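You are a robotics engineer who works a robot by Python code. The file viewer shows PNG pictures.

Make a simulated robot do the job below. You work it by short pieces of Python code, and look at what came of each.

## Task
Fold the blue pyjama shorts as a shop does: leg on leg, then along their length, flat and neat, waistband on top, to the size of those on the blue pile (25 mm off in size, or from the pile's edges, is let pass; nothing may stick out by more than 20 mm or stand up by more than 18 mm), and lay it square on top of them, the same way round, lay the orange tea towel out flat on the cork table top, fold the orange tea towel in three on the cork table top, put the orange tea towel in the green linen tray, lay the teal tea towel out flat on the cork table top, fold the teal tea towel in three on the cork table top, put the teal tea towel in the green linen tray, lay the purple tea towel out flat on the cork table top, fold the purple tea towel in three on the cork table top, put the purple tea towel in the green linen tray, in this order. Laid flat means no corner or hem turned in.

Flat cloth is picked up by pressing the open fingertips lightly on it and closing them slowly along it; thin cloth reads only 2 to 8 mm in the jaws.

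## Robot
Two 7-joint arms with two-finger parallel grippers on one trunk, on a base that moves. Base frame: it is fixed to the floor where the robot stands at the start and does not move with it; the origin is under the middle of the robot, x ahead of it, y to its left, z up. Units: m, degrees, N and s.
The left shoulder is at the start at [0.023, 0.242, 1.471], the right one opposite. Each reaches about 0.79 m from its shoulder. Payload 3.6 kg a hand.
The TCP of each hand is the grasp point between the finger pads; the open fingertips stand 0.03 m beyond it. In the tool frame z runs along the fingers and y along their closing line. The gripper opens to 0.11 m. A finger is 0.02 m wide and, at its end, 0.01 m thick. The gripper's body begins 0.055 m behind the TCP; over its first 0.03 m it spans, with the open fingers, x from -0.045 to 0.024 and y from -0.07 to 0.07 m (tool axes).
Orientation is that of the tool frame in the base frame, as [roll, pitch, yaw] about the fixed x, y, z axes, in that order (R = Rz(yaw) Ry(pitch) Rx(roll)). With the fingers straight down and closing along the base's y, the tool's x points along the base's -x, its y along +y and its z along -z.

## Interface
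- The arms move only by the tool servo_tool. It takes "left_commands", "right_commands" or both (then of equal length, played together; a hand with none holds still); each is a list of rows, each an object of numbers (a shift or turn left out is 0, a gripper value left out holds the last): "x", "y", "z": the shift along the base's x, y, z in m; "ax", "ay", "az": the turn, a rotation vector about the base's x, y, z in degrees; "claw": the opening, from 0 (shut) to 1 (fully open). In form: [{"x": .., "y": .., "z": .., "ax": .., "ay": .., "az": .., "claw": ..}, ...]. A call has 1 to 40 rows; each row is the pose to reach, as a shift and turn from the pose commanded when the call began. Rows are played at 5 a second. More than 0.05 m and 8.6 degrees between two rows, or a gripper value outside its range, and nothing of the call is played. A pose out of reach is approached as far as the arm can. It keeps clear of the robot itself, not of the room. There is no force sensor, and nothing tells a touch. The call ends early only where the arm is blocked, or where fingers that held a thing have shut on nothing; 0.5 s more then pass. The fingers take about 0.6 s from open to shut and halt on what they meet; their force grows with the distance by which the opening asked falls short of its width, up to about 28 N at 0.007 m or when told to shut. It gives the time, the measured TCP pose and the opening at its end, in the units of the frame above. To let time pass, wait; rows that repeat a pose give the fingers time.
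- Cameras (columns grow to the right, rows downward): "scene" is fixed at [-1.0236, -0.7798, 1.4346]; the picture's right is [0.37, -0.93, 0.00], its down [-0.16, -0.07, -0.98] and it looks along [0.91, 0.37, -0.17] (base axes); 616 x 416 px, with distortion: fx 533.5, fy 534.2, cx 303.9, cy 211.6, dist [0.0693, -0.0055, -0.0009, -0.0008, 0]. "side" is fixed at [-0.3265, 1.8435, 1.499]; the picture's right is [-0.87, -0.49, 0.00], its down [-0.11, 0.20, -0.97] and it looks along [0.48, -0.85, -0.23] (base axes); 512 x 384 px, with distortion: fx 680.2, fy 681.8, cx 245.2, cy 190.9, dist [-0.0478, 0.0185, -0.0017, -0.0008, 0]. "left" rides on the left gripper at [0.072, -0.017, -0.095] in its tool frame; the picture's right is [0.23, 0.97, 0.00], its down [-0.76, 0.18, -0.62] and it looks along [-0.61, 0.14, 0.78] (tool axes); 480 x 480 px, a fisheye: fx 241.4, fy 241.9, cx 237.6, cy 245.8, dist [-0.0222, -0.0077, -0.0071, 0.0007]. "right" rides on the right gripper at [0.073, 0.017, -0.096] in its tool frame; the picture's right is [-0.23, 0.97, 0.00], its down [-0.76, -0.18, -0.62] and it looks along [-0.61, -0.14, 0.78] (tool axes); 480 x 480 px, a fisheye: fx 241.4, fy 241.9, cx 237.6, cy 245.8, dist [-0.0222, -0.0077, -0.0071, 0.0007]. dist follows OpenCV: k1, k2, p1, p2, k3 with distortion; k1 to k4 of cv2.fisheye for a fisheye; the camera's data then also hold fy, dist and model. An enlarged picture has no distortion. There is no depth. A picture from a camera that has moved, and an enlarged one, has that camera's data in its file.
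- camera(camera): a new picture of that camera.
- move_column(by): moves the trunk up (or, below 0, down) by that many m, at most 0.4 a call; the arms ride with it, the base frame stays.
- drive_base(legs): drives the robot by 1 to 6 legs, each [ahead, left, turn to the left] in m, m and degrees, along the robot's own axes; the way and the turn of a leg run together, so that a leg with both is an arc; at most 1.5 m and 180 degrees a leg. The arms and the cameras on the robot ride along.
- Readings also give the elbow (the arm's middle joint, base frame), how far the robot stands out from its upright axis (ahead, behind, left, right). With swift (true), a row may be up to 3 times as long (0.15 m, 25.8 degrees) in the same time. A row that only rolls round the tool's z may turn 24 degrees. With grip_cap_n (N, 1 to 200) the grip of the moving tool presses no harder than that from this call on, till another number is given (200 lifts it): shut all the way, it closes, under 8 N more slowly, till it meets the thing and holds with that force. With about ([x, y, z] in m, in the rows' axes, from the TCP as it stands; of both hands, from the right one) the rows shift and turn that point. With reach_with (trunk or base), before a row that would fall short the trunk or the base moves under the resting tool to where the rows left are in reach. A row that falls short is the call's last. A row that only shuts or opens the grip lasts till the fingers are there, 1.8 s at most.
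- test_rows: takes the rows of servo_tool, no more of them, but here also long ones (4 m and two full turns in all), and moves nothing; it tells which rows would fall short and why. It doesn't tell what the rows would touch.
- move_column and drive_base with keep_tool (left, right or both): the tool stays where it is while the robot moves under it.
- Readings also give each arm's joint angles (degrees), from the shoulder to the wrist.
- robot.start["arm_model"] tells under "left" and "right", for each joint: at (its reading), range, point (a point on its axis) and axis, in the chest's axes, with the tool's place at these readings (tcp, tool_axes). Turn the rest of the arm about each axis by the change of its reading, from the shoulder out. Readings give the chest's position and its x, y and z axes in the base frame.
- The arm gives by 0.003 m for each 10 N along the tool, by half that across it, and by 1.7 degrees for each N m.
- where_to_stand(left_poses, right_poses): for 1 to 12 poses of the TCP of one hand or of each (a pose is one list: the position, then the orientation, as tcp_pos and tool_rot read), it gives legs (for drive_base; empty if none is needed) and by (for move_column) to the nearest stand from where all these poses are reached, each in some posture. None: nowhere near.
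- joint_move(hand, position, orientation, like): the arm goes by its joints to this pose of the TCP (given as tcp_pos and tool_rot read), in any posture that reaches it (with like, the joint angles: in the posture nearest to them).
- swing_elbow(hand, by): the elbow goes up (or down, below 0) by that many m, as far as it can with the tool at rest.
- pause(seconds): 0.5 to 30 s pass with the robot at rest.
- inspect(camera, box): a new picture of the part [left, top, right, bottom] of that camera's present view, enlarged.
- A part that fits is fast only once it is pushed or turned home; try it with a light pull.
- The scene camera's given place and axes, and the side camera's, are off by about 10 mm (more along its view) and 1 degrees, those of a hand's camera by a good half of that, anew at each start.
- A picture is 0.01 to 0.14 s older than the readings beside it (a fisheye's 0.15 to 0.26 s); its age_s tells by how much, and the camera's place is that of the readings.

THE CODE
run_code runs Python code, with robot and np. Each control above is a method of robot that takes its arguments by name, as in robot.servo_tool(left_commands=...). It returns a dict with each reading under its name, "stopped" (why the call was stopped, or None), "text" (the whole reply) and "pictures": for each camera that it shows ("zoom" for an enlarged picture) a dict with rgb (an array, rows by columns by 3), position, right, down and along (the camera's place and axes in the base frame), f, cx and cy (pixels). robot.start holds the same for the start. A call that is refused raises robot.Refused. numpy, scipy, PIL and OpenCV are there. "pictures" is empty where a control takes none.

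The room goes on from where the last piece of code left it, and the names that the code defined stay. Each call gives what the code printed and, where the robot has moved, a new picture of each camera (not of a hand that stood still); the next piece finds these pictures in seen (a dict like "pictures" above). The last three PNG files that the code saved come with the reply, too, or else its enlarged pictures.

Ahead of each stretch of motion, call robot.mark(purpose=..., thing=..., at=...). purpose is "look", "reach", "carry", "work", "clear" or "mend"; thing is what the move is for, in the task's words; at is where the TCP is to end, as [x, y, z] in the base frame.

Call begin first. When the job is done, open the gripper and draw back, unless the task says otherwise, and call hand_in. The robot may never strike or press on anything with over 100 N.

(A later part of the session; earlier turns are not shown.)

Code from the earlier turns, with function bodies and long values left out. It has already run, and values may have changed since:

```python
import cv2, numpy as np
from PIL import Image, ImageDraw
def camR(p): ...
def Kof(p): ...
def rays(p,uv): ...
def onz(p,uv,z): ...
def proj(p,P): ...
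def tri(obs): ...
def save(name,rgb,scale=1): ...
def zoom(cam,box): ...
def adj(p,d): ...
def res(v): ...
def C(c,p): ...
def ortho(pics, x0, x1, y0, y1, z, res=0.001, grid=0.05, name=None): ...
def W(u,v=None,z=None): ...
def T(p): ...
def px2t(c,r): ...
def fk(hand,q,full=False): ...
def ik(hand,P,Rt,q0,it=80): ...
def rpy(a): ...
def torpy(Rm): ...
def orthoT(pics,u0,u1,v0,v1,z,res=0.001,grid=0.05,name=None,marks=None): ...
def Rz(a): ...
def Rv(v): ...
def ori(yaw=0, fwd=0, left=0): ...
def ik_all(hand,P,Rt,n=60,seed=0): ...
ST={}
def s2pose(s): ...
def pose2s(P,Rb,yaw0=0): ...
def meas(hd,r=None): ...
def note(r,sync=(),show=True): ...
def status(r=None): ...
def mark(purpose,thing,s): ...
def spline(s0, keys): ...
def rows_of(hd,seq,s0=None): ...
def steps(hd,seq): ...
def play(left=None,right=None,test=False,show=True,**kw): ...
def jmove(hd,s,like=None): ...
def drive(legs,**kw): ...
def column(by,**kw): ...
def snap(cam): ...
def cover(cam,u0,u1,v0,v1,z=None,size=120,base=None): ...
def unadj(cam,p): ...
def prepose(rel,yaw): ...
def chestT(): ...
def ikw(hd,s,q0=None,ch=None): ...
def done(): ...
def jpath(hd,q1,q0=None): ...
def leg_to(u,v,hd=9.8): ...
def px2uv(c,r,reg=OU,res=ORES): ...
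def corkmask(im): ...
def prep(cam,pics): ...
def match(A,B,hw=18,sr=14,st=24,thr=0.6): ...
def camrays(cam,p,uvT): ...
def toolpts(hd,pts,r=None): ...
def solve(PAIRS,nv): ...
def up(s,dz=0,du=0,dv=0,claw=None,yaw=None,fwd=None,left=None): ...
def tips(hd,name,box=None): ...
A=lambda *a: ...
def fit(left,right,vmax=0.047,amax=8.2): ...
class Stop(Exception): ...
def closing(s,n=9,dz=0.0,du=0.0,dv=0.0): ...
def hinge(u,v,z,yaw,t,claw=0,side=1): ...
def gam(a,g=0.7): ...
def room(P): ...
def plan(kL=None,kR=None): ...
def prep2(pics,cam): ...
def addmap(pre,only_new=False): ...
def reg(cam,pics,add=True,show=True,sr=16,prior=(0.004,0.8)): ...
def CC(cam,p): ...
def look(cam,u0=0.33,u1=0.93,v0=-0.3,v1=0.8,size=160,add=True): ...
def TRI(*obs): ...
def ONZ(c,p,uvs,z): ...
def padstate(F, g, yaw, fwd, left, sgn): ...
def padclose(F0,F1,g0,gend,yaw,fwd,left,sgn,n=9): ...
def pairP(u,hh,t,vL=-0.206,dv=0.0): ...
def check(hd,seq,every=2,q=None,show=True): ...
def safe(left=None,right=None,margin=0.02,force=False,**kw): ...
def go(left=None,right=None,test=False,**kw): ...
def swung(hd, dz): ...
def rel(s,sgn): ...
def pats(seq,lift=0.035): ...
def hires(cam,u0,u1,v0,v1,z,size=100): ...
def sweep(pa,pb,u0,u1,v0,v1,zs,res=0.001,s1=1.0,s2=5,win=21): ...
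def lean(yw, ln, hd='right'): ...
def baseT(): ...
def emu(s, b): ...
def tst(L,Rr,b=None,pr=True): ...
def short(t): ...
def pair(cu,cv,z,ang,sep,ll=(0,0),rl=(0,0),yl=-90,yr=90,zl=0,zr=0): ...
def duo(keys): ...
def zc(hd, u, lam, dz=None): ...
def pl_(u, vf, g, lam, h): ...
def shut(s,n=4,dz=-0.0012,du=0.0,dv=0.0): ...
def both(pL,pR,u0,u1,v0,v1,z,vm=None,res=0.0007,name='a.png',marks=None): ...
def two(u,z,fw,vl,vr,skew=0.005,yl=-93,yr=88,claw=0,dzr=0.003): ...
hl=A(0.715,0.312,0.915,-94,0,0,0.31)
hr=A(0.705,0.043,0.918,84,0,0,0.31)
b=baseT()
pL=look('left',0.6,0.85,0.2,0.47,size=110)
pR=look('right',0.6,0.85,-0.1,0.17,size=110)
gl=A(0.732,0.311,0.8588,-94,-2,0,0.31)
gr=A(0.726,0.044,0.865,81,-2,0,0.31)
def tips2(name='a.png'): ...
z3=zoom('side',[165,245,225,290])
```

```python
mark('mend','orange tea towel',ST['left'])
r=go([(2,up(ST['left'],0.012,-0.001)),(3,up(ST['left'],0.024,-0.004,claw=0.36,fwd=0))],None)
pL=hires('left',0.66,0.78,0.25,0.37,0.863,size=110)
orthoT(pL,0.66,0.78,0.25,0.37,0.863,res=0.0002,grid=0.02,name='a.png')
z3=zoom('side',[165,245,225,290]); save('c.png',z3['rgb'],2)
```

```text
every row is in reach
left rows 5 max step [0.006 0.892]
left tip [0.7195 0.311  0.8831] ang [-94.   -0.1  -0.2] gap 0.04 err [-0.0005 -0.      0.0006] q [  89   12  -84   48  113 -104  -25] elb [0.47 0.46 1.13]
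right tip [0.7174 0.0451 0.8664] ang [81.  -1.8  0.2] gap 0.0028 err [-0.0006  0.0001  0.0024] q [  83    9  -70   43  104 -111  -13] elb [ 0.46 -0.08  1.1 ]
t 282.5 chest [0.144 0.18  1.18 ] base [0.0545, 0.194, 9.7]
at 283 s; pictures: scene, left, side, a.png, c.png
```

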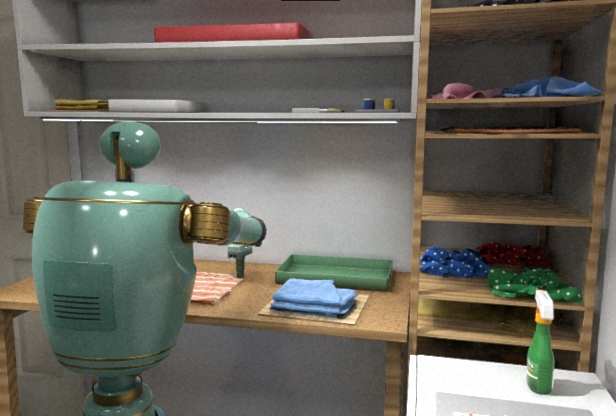

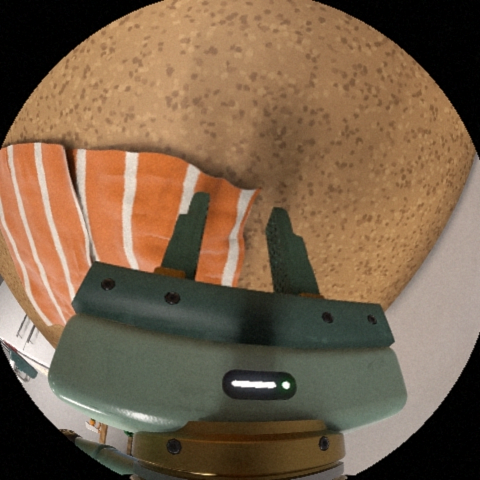

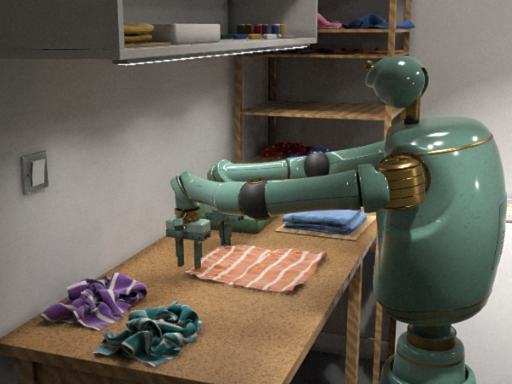

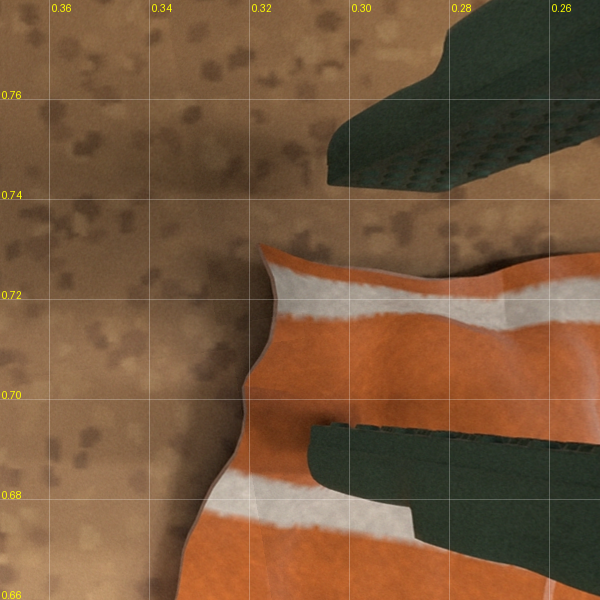

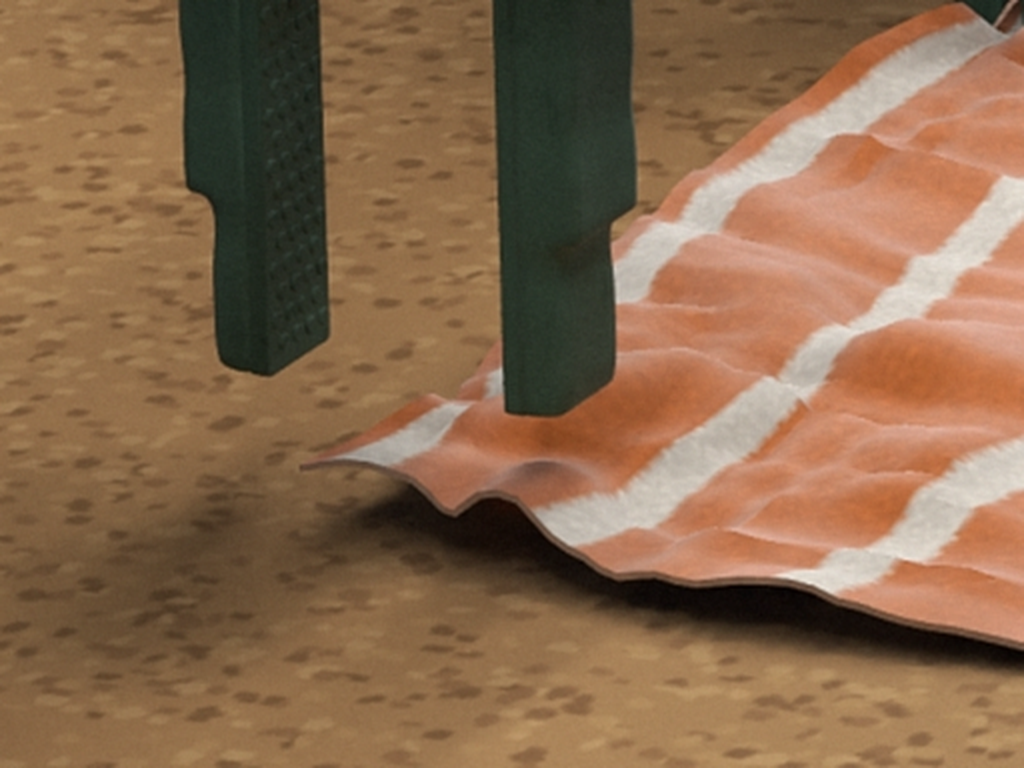

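```python
gl=A(0.721,0.305,0.8592,-94,0.2,0,0.35)
r=go([(4,gl)],None)
tips('left','a.png')
r=safe(shut(ST['left'],3,dz=-0.0003,du=-0.004),None)
tips('left','b.png')
z3=zoom('side',[165,245,225,290]); save('c.png',z3['rgb'],2)
```

```text
every row is in reach
left rows 4 max step [0.008 0.062]
left tip [0.7204 0.3046 0.8613] ang [-94.1   0.1  -0. ] gap 0.0376 err [-0.0006 -0.0004  0.0021] q [  87   10  -84   45  111 -101  -28] elb [0.47 0.45 1.12]
right tip [0.7173 0.0451 0.8665] ang [81.  -1.8  0.2] gap 0.0028 err [-0.0007  0.0001  0.0025] q [  83    9  -70   43  104 -111  -13] elb [ 0.46 -0.08  1.1 ]
t 283.9 chest [0.143 0.18  1.18 ] base [0.0545, 0.194, 9.7]
every row is in reach
left rows 5 max step [0.001 0.   ]
left tip [0.7166 0.3046 0.8614] ang [-94.1   0.4   0.1] gap 0.003 err [-0.0004 -0.0004  0.0025] q [  88   11  -87   48  112 -100  -26] elb [0.47 0.45 1.12]
right tip [0.7171 0.0451 0.8665] ang [81.  -1.8  0.2] gap 0.0028 err [-0.0009  0.0001  0.0025] q [  83    9  -70   43  104 -111  -14] elb [ 0.46 -0.08  1.1 ]
t 285.7 chest [0.143 0.18  1.181] base [0.0545, 0.194, 9.7]
at 286 s; pictures: scene, left, side, a.png, b.png, c.png
```

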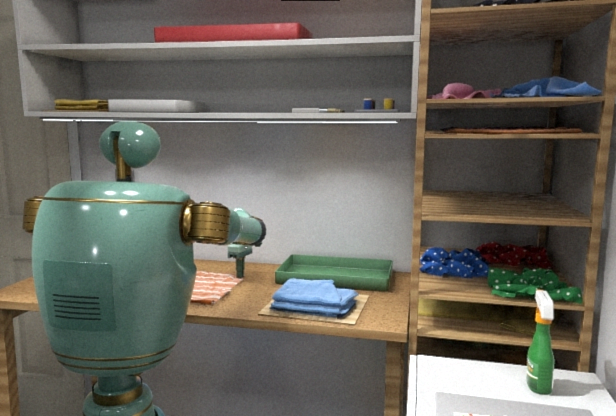

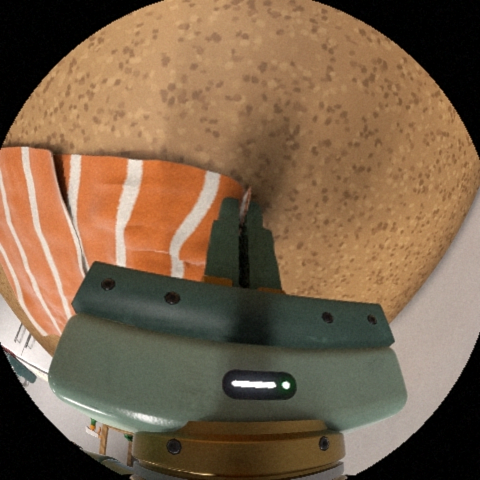

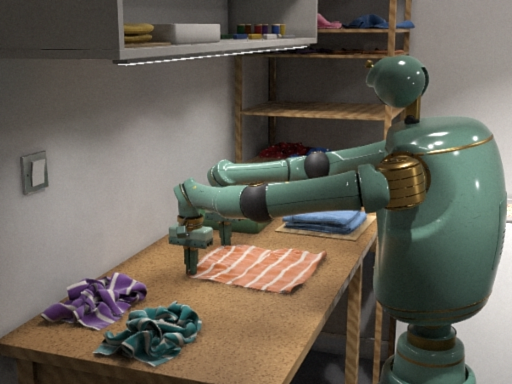

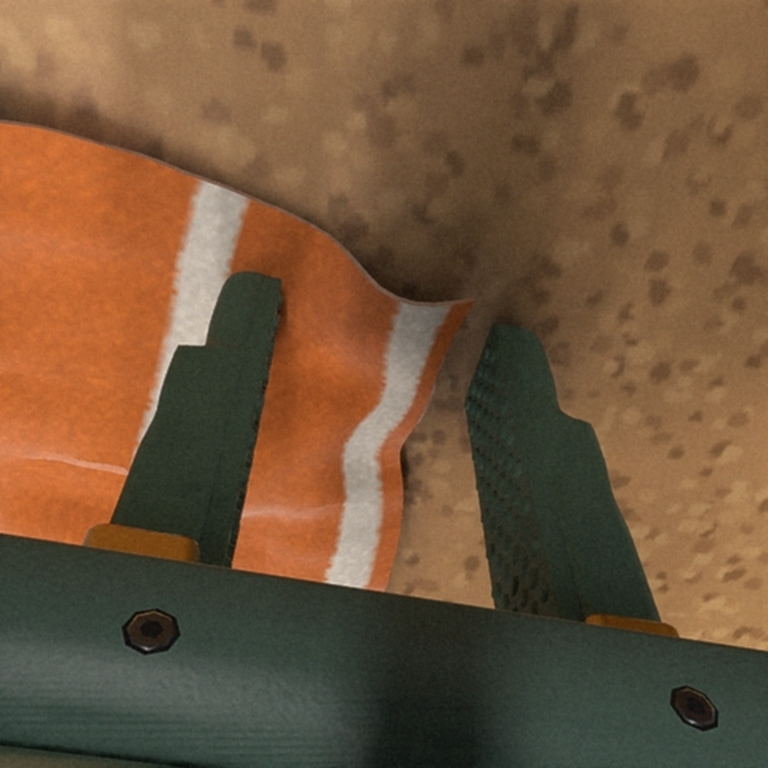

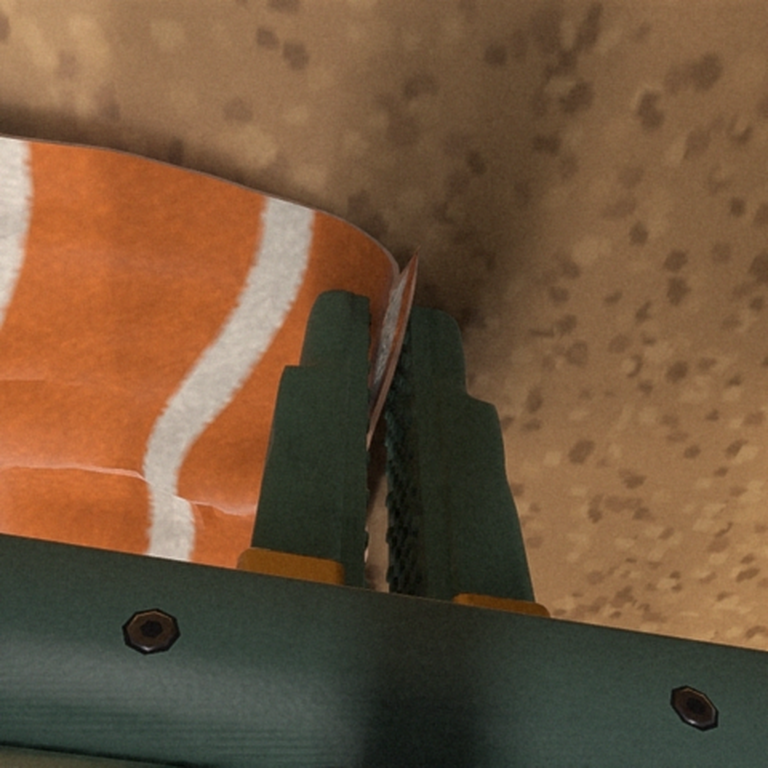

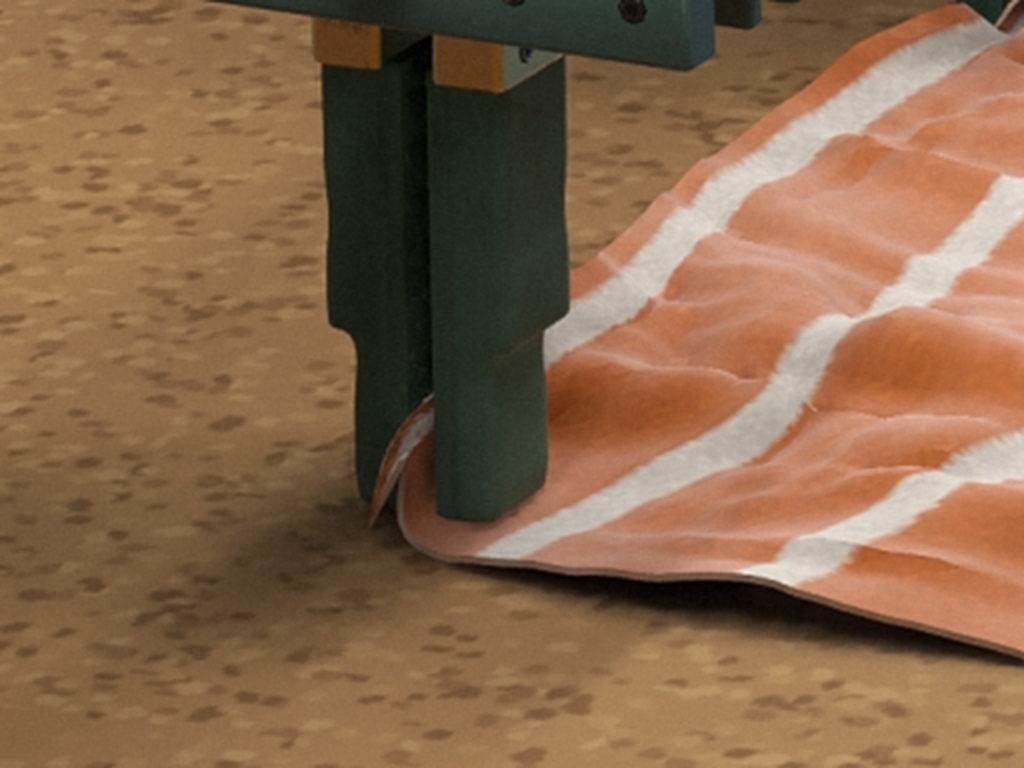

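```python
def arc(f,R,ang,off,zt): a=np.radians(ang); return f+R*np.cos(a)+off, zt+R*np.sin(a)
K=[]
for n,ang,dr,fw,t in ((4,35,-0.004,-3,0.15),(4,75,-0.008,0,0.4),(4,115,-0.009,5,0.7),(3,148,-0.007,9,0.9),(3,175,-0.002,10,1.0)):
    ul,zl=arc(0.583,0.123+dr,ang,0.003,0.863); ur,zr=arc(0.568,0.138+dr,ang,0.003,0.866)
    K.append((n,(A(ul,0.305+t*0.022,zl,-94-2*t,fw,0,0),A(ur,0.045+t*0.012,zr,81+3*t,fw,0,0))))
for n,p in K: print(np.round(p[0],3),np.round(p[1],3),round(np.linalg.norm(p[0][:3]-p[1][:3]),3))
mark('work','orange tea towel',K[-1][1][0])
r=go(*duo(K))
pL=hires('left',0.36,0.64,0.2,0.39,0.867,size=120); pR=hires('right',0.36,0.64,-0.02,0.17,0.867,size=120)
both(pL,pR,0.35,0.65,-0.02,0.39,0.867,name='b.png',res=0.0005)
zd=zoom('side',[210,225,350,315]); save('a.png',zd['rgb'],2)
```

```text
[  0.683   0.308   0.931 -94.3    -3.      0.      0.   ] [ 0.681  0.047  0.943 81.45  -3.     0.     0.   ] 0.262
[  0.616   0.314   0.974 -94.8     0.      0.      0.   ] [ 0.605  0.05   0.992 82.2    0.     0.     0.   ] 0.265
[  0.538   0.32    0.966 -95.4     5.      0.      0.   ] [ 0.516  0.053  0.983 83.1    5.     0.     0.   ] 0.268
[  0.488   0.325   0.924 -95.8     9.      0.      0.   ] [ 0.46   0.056  0.935 83.7    9.     0.     0.   ] 0.271
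[  0.465   0.327   0.874 -96.     10.      0.      0.   ] [ 0.436  0.057  0.878 84.    10.     0.     0.   ] 0.272
every row is in reach
left rows 18 max step [0.025 1.527]
right rows 18 max step [0.028 1.535]
left tip [0.4658 0.3263 0.8752] ang [-95.8   9.9   0.2] gap 0.0028 err [ 0.0003 -0.0007  0.0017] q [  88   43  -98  133   96 -103   28] elb [0.41 0.61 1.13]
right tip [0.4347 0.0574 0.8792] ang [84.2  9.8  0.1] gap 0.0024 err [-0.0008  0.0004  0.0014] q [  77   38  -87  137  101 -118   52] elb [ 0.41 -0.23  1.08]
t 290.6 chest [0.143 0.18  1.18 ] base [0.0545, 0.194, 9.7]
at 291 s; pictures: scene, right, left, side, b.png, a.png
```

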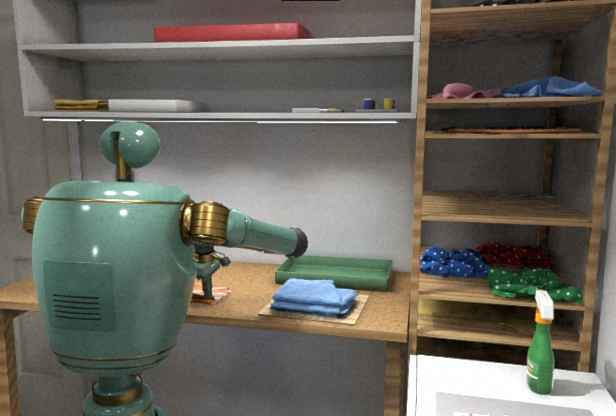

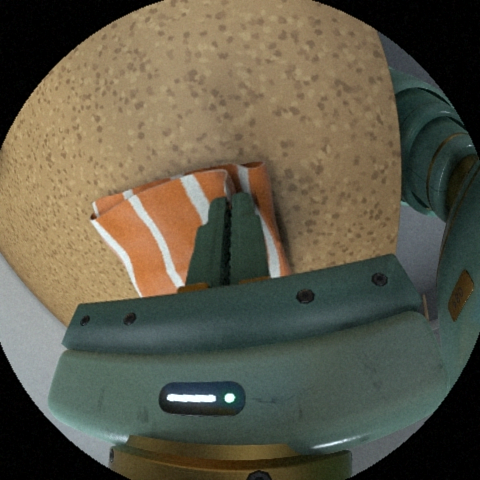

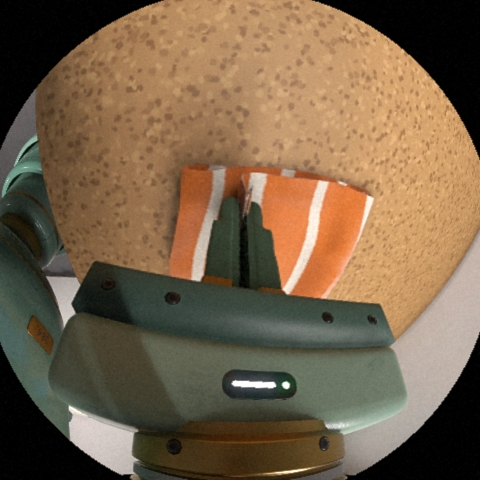

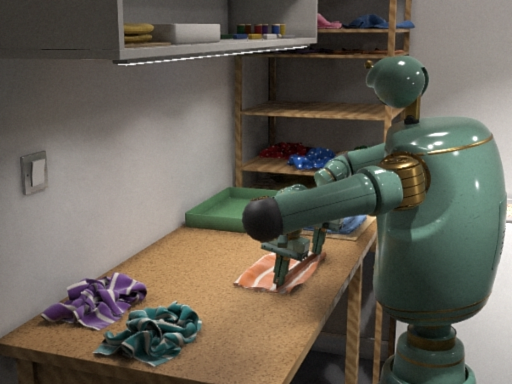

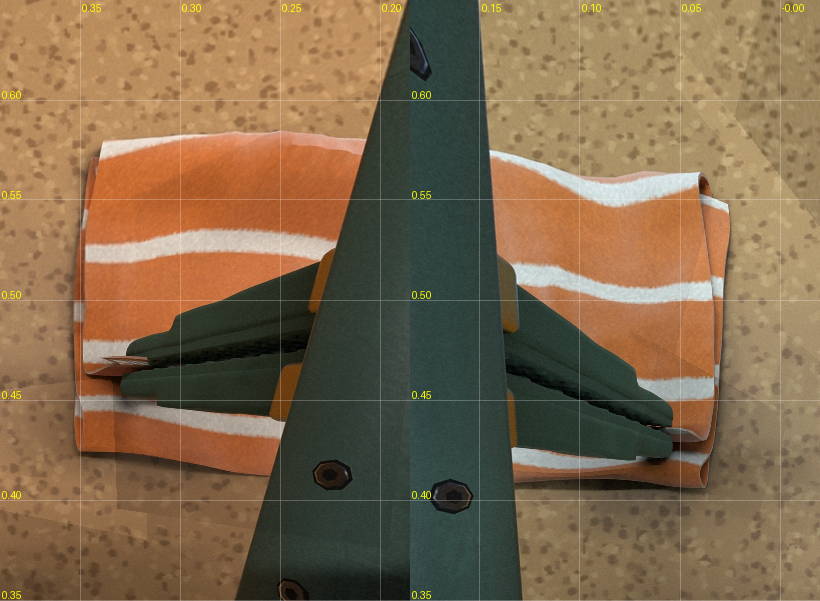

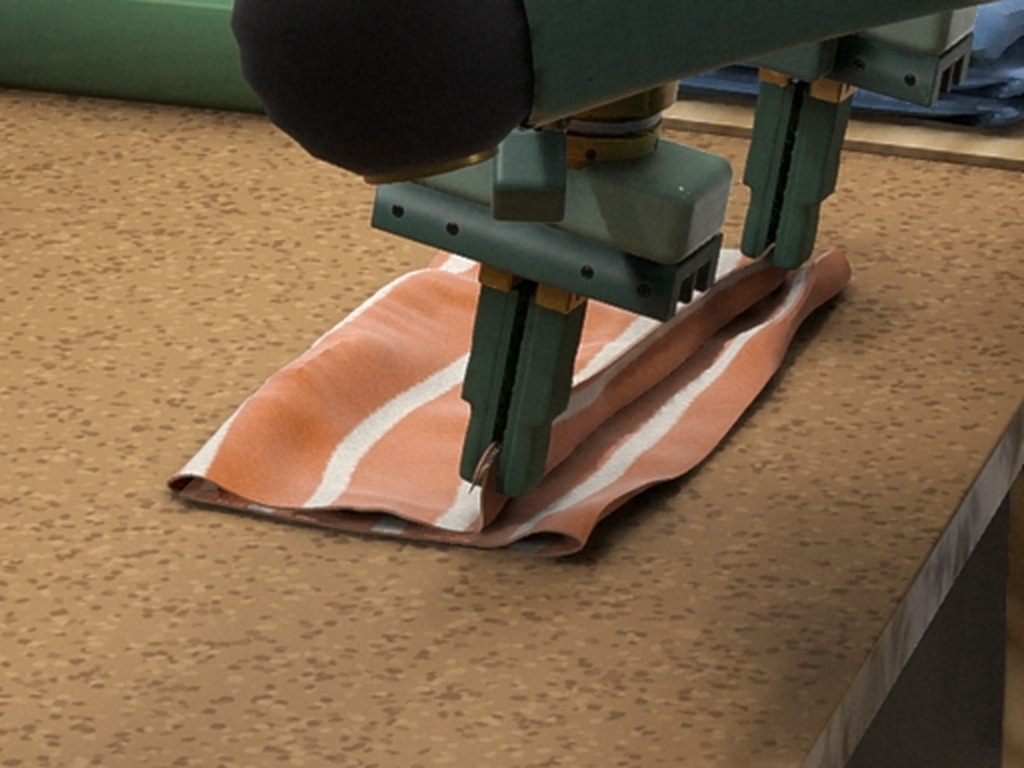

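```python
sl,sr=ST['left'].copy(),ST['right'].copy()
K=[(3,(up(sl,0.000,-0.016,0.001,claw=0.28,fwd=7),up(sr,-0.001,-0.012,0.001,claw=0.28,fwd=7))),
   (4,(up(sl,-0.005,-0.050,0.004,claw=0.3,fwd=0),up(sr,-0.006,-0.042,0.004,claw=0.3,fwd=0))),
   (5,(up(sl,0.06,-0.030,-0.01,claw=0.5,fwd=0),up(sr,0.06,-0.018,0.012,claw=0.5,fwd=0)))]
mark('clear','orange tea towel',K[-1][1][0])
r=go(*duo(K))
pL=look('left',0.33,0.66,0.2,0.45,size=120); pR=look('right',0.33,0.66,-0.08,0.17,size=120)
both(pL,pR,0.35,0.65,-0.02,0.39,0.867,name='b.png',res=0.0005)
zd=zoom('side',[220,230,340,310]); save('a.png',zd['rgb'],2)
```

```text
every row is in reach
left rows 12 max step [0.019 2.328]
right rows 12 max step [0.019 2.328]
left tip [0.4363 0.3167 0.935 ] ang [-95.8   0.1  -0.2] gap 0.0548 err [ 0.0009 -0.0003  0.0015] q [  99   42  -95  133  119 -104   29] elb [0.42 0.61 1.18]
right tip [0.4169 0.0691 0.9387] ang [84.2  0.   0.1] gap 0.0544 err [-0.0006  0.0001  0.0008] q [  89   35  -84  134  124 -118   54] elb [ 0.43 -0.22  1.13]
t 293.4 chest [0.144 0.18  1.18 ] base [0.0545, 0.194, 9.7]
left reg n 304 med 0.08 mm; rot [-0.17  0.34  0.  ] true-told tip mm [-5.1 -0.6  0.5]
right reg n 228 med 0.12 mm; rot [0.13 0.23 0.29] true-told tip mm [-4.8 -0.2 -2.2]
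at 293 s; pictures: scene, right, left, side, b.png, a.png
```

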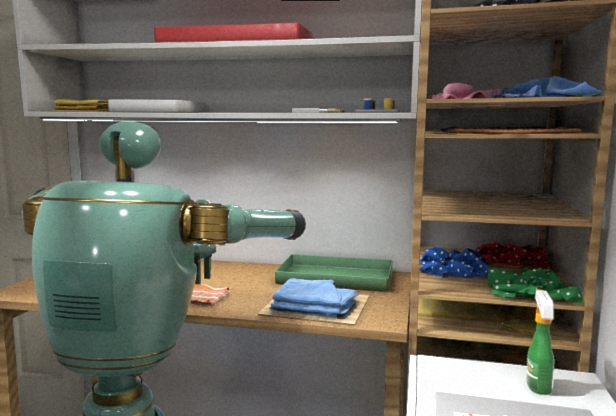

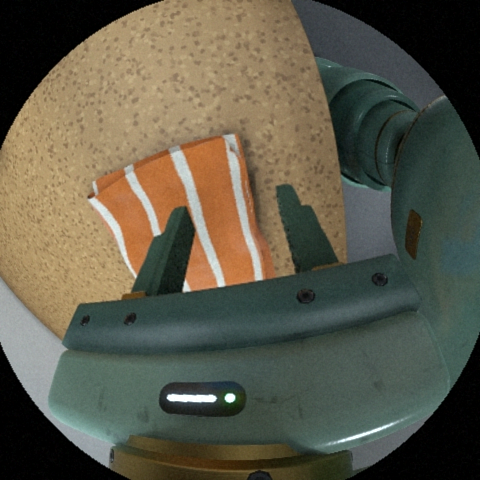

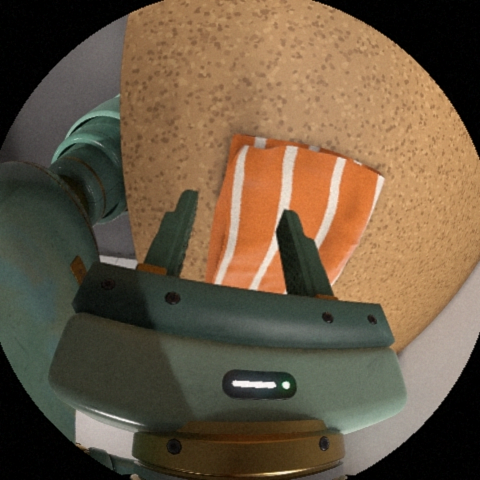

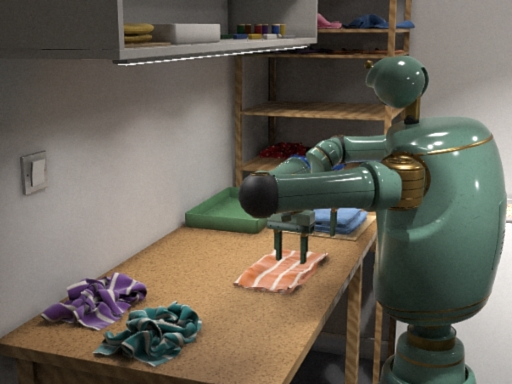

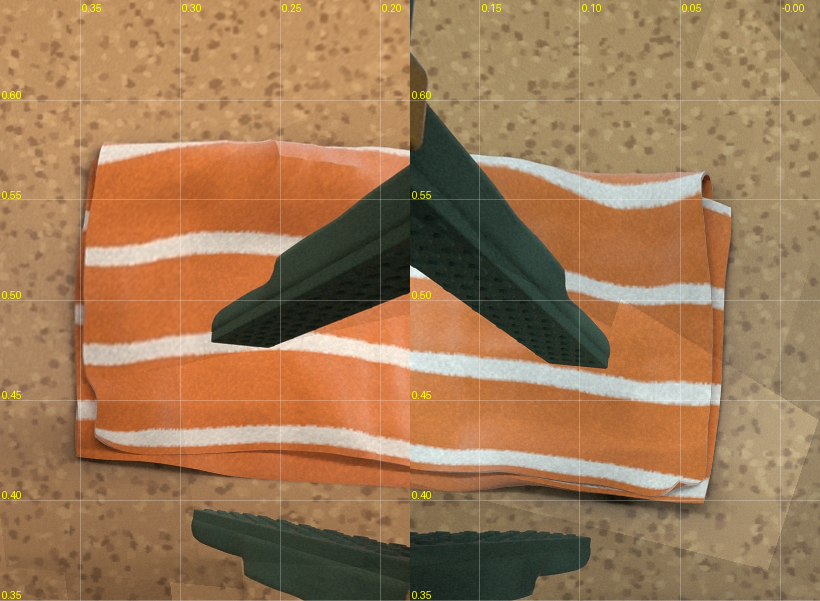

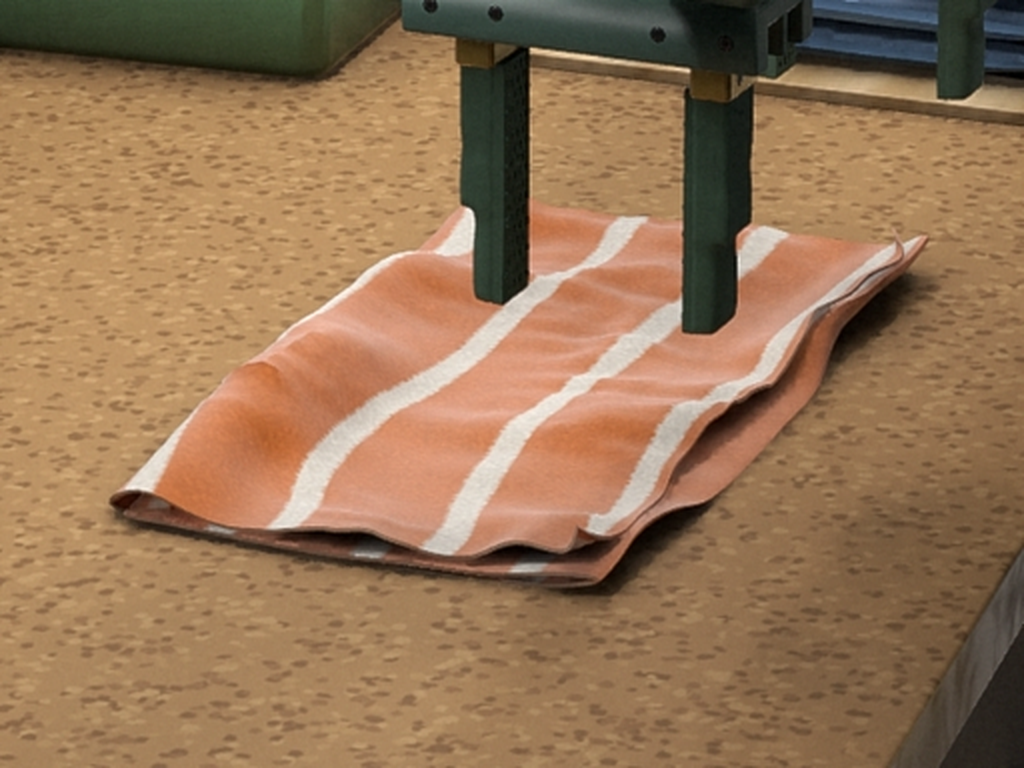

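```python
import inspect as _i
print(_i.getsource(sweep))
zs=zoom('scene',[180,265,250,315]); save('a.png',zs['rgb'],2)
print(np.round(ONZ('side',zd,[(245,365),(395,255)],0.88),3),np.round(ONZ('side',zd,[(245,365),(395,255)],0.89),3))
```

```text
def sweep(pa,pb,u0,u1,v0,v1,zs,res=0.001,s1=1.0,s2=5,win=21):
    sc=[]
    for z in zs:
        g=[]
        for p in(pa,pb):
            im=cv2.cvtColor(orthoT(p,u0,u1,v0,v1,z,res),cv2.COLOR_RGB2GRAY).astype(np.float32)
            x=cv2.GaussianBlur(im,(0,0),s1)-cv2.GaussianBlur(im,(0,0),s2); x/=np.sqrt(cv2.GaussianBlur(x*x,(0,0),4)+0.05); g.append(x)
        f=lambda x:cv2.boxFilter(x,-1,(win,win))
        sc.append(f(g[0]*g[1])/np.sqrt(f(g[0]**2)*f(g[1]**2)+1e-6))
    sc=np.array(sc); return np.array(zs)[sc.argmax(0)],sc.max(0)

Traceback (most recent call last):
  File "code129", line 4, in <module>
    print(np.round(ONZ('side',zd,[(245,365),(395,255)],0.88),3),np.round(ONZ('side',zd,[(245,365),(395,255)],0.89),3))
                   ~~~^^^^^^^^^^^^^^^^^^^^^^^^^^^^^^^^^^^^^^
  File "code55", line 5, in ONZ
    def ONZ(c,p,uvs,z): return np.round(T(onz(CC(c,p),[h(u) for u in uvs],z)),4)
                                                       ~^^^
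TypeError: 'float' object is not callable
at 293 s; pictures: a.png
```

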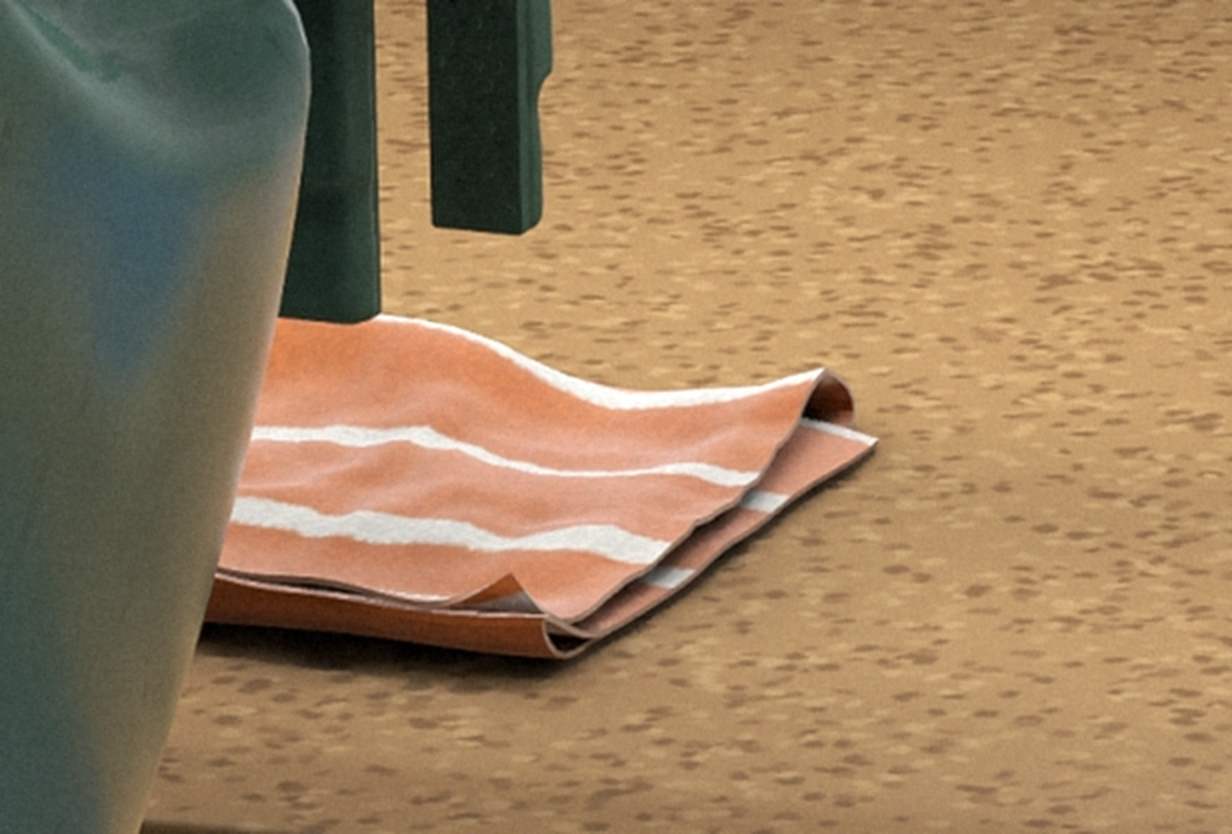

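```python
def h(u): return ((u[0]+0.5)/2-0.5,(u[1]+0.5)/2-0.5)
print(np.round(ONZ('side',zd,[(245,365),(395,255)],0.88),3),np.round(ONZ('side',zd,[(245,365),(395,255)],0.89),3))
pl=A(0.567,0.262,0.8665,-94,0,0,0.1); pr=A(0.560,0.125,0.8715,86,0,0,0.1)
L=[(6,up(pl,0.045,-0.01)),(4,pl),(2,up(pl,0.002,0,0.012)),(4,up(pl,0.004,0.002,0.06)),(3,up(pl,0.04,-0.02,0.065,claw=0.3))]
Rr=[(6,up(pr,0.045,-0.01)),(4,pr),(2,up(pr,0.002,0,-0.012)),(4,up(pr,0.003,-0.008,-0.075)),(3,up(pr,0.04,-0.03,-0.075,claw=0.3))]
hl=A(0.44,0.32,0.915,-94,0,0,0.45); hr=A(0.425,0.065,0.918,86,0,0,0.45)
L+=[(5,hl)]; Rr+=[(5,hr)]
_=go(L,Rr,test=True)
```

```text
[[0.565 0.273 0.88 ]
 [0.554 0.158 0.88 ]] [[0.556 0.299 0.89 ]
 [0.545 0.185 0.89 ]]
left rows 24 max step [0.029 0.444]
right rows 24 max step [0.031 0.444]
every row is in reach
at 293 s; pictures: scene, side
```

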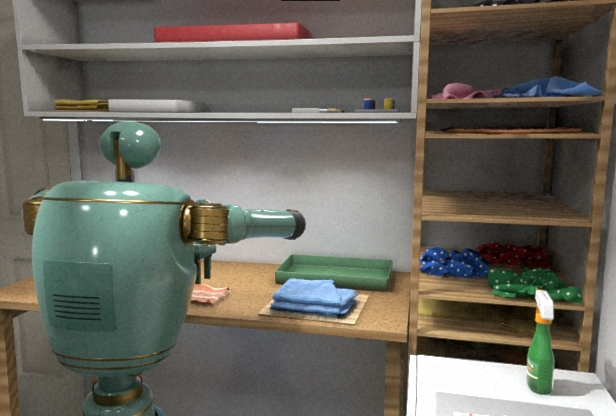

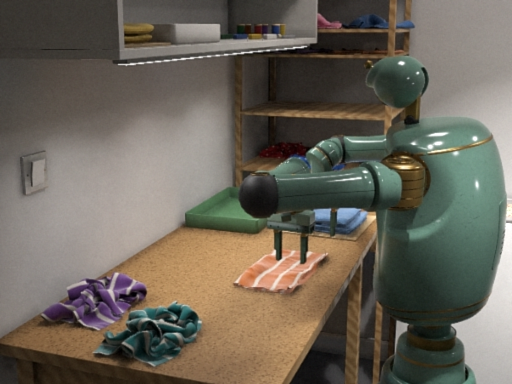

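```python
pl=A(0.568,0.263,0.865,-94,0,0,0.1); pr=A(0.560,0.135,0.869,86,0,0,0.1)
L=[(6,up(pl,0.045,-0.01)),(4,pl),(2,up(pl,0.004,0,0.012)),(4,up(pl,0.005,0.002,0.055)),(3,up(pl,0.04,-0.02,0.06,claw=0.3)),(5,hl)]
Rr=[(6,up(pr,0.045,-0.01)),(4,pr),(2,up(pr,0.004,0,-0.012)),(4,up(pr,0.005,-0.008,-0.085)),(3,up(pr,0.04,-0.03,-0.085,claw=0.3)),(5,hr)]
mark('work','orange tea towel',pl)
r=go(L,Rr)
pL=look('left',0.33,0.66,0.2,0.45,size=120); pR=look('right',0.33,0.66,-0.08,0.17,size=120)
both(pL,pR,0.35,0.65,-0.02,0.39,0.867,name='b.png',res=0.0005)
zd=zoom('side',[220,230,340,310]); save('a.png',zd['rgb'],2)
```

```text
every row is in reach
left rows 24 max step [0.029 0.444]
right rows 24 max step [0.032 0.444]
left tip [0.4404 0.3199 0.9161] ang [-93.8   0.3  -0.2] gap 0.0498 err [ 0.0004 -0.0001  0.0011] q [  97   42  -97  132  115 -102   29] elb [0.42 0.61 1.17]
right tip [0.4244 0.0653 0.9181] ang [86.1  0.1  0.1] gap 0.0484 err [-0.0006  0.0003  0.0001] q [  84   36  -84  133  120 -118   50] elb [ 0.42 -0.22  1.11]
t 298.7 chest [0.144 0.179 1.179] base [0.0545, 0.194, 9.7]
left reg n 286 med 0.08 mm; rot [-0.2   0.23 -0.05] true-told tip mm [-3.1 -1.3  2.9]
right reg n 219 med 0.12 mm; rot [0.16 0.14 0.3 ] true-told tip mm [-2.8 -0.6  0.1]
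at 299 s; pictures: scene, right, left, side, b.png, a.png
```

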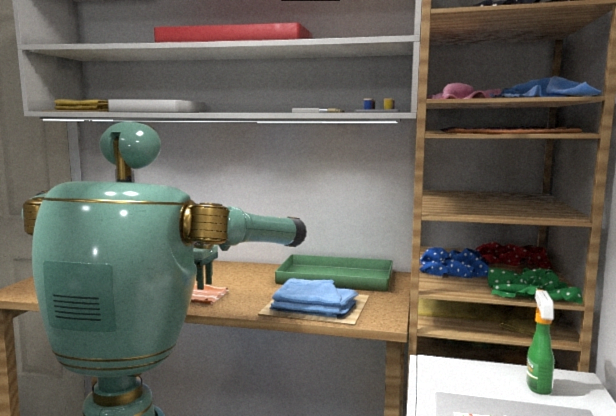

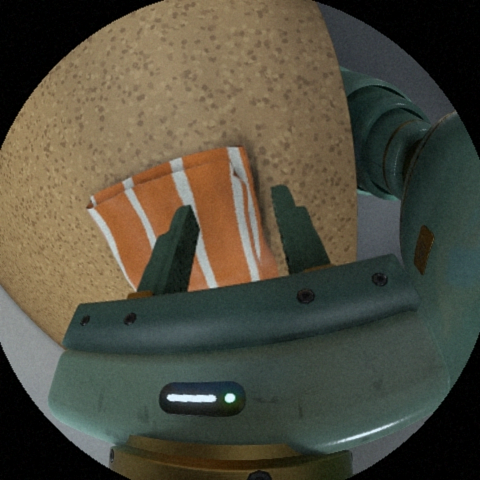

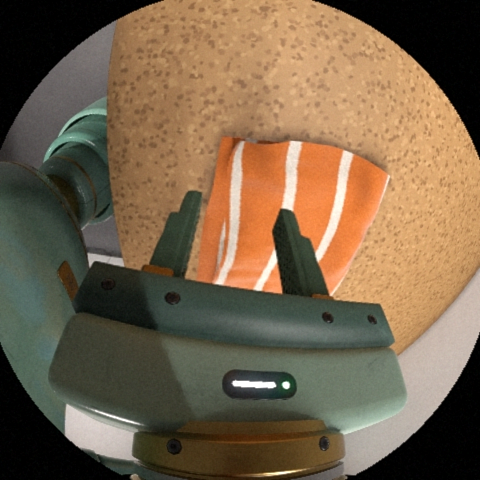

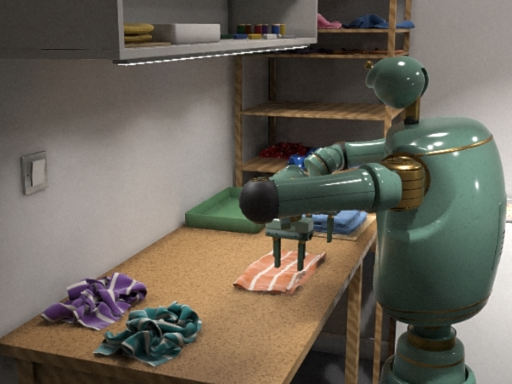

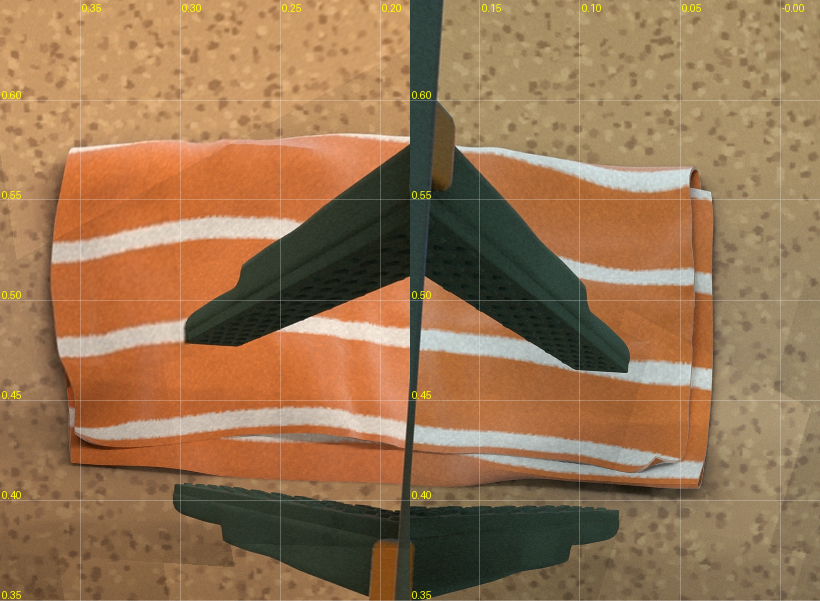

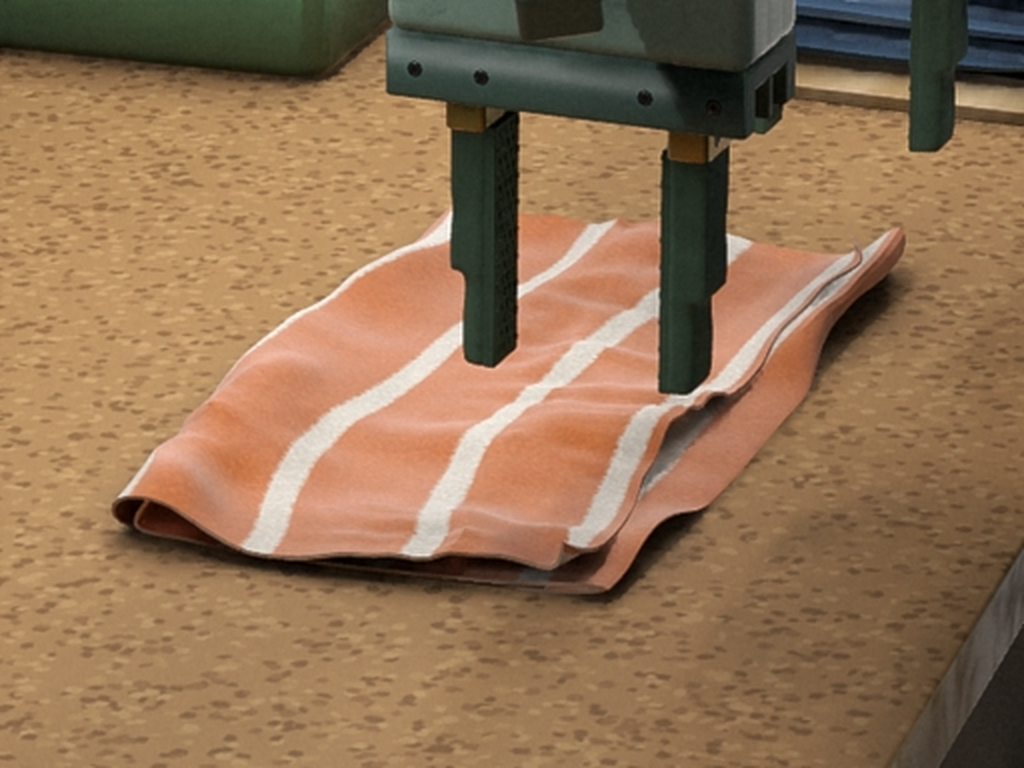

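```python
gl=A(0.437,0.318,0.8615,-94,2,0,0.455); gr=A(0.427,0.079,0.8645,87,2,0,0.43)
mark('reach','orange tea towel',gl)
r=go([(3,up(gl,0.02)),(3,gl)],[(3,up(gr,0.02)),(3,gr)])
tips2()
```

```text
every row is in reach
left rows 6 max step [0.013 0.852]
right rows 6 max step [0.014 0.952]
left tip [0.4371 0.3176 0.8628] ang [-93.8   1.9  -0.2] gap 0.0498 err [ 0.0001 -0.0004  0.0013] q [  88   41  -99  132  102 -100   30] elb [0.41 0.6  1.12]
right tip [0.4261 0.0789 0.8654] ang [87.  2. -0.] gap 0.0486 err [-0.0009 -0.0001  0.0009] q [  76   33  -87  130  106 -117   47] elb [ 0.42 -0.21  1.07]
t 300.3 chest [0.143 0.179 1.18 ] base [0.0545, 0.194, 9.7]
at 300 s; pictures: scene, right, left, side, a.png
```

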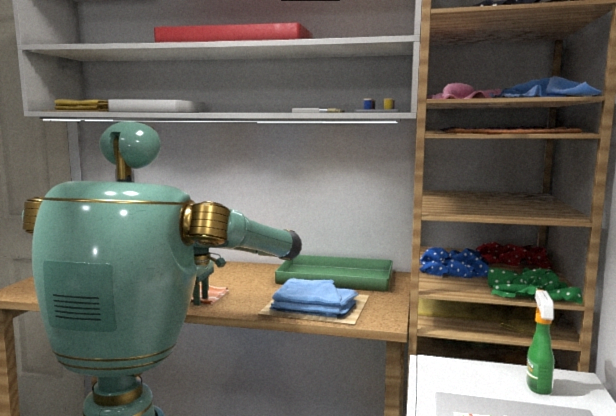

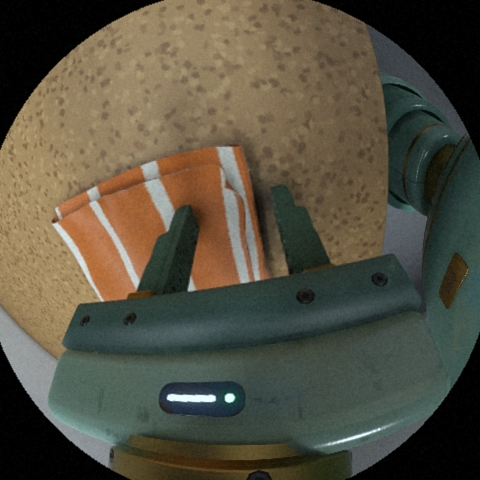

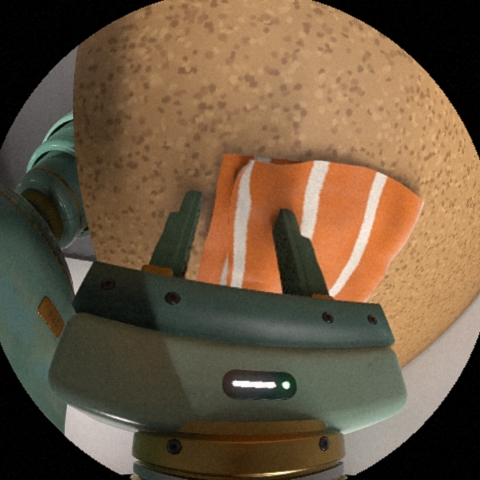

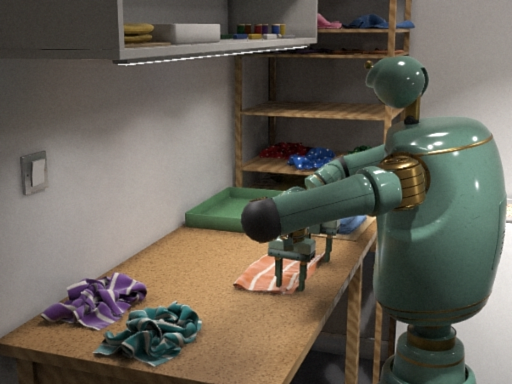

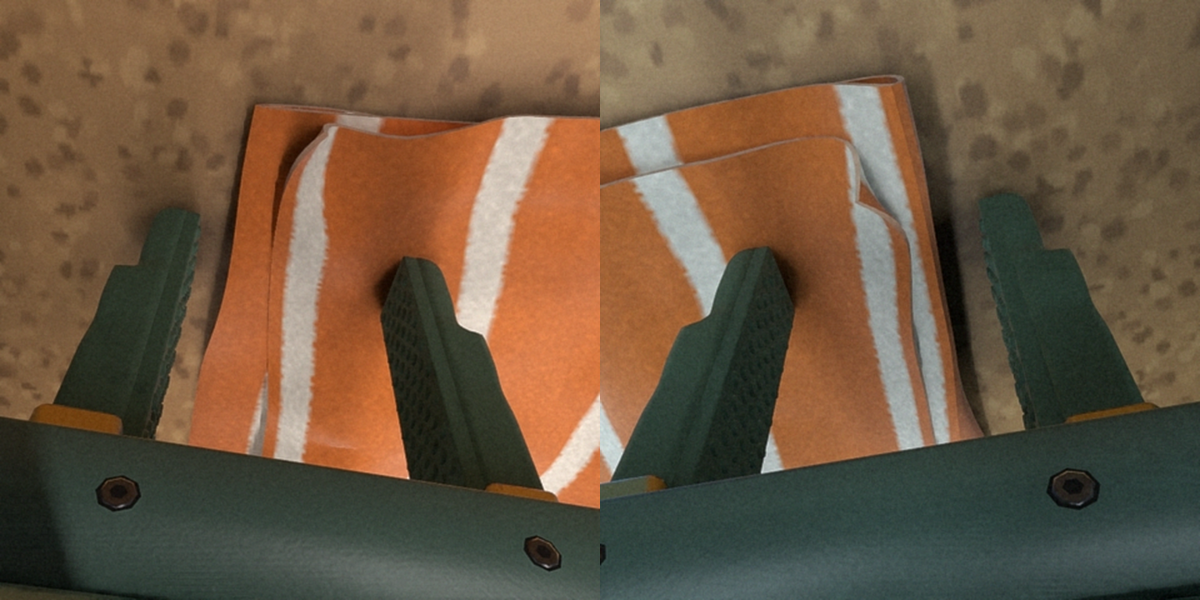

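```python
r=safe(shut(ST['left'],4,dz=-0.001,du=0.019,dv=-0.001),shut(ST['right'],4,dz=-0.001,du=0.019,dv=-0.001))
tips2()
z3=zoom('side',[250,258,310,303]); save('c.png',z3['rgb'],2)
```

```text
every row is in reach
left rows 6 max step [0.005 0.   ]
right rows 6 max step [0.005 0.   ]
left tip [0.4558 0.3164 0.8625] ang [-93.9   2.2  -0.2] gap 0.004 err [-0.0002 -0.0006  0.002 ] q [  88   41  -98  128  103 -100   26] elb [0.41 0.6  1.12]
right tip [0.4439 0.0784 0.8667] ang [87.3  2.  -0.1] gap 0.006 err [-0.0021  0.0004  0.0032] q [  75   33  -85  127  107 -118   44] elb [ 0.42 -0.21  1.07]
t 306.8 chest [0.143 0.18  1.18 ] base [0.0545, 0.194, 9.7]
at 307 s; pictures: scene, right, left, side, a.png, c.png
```

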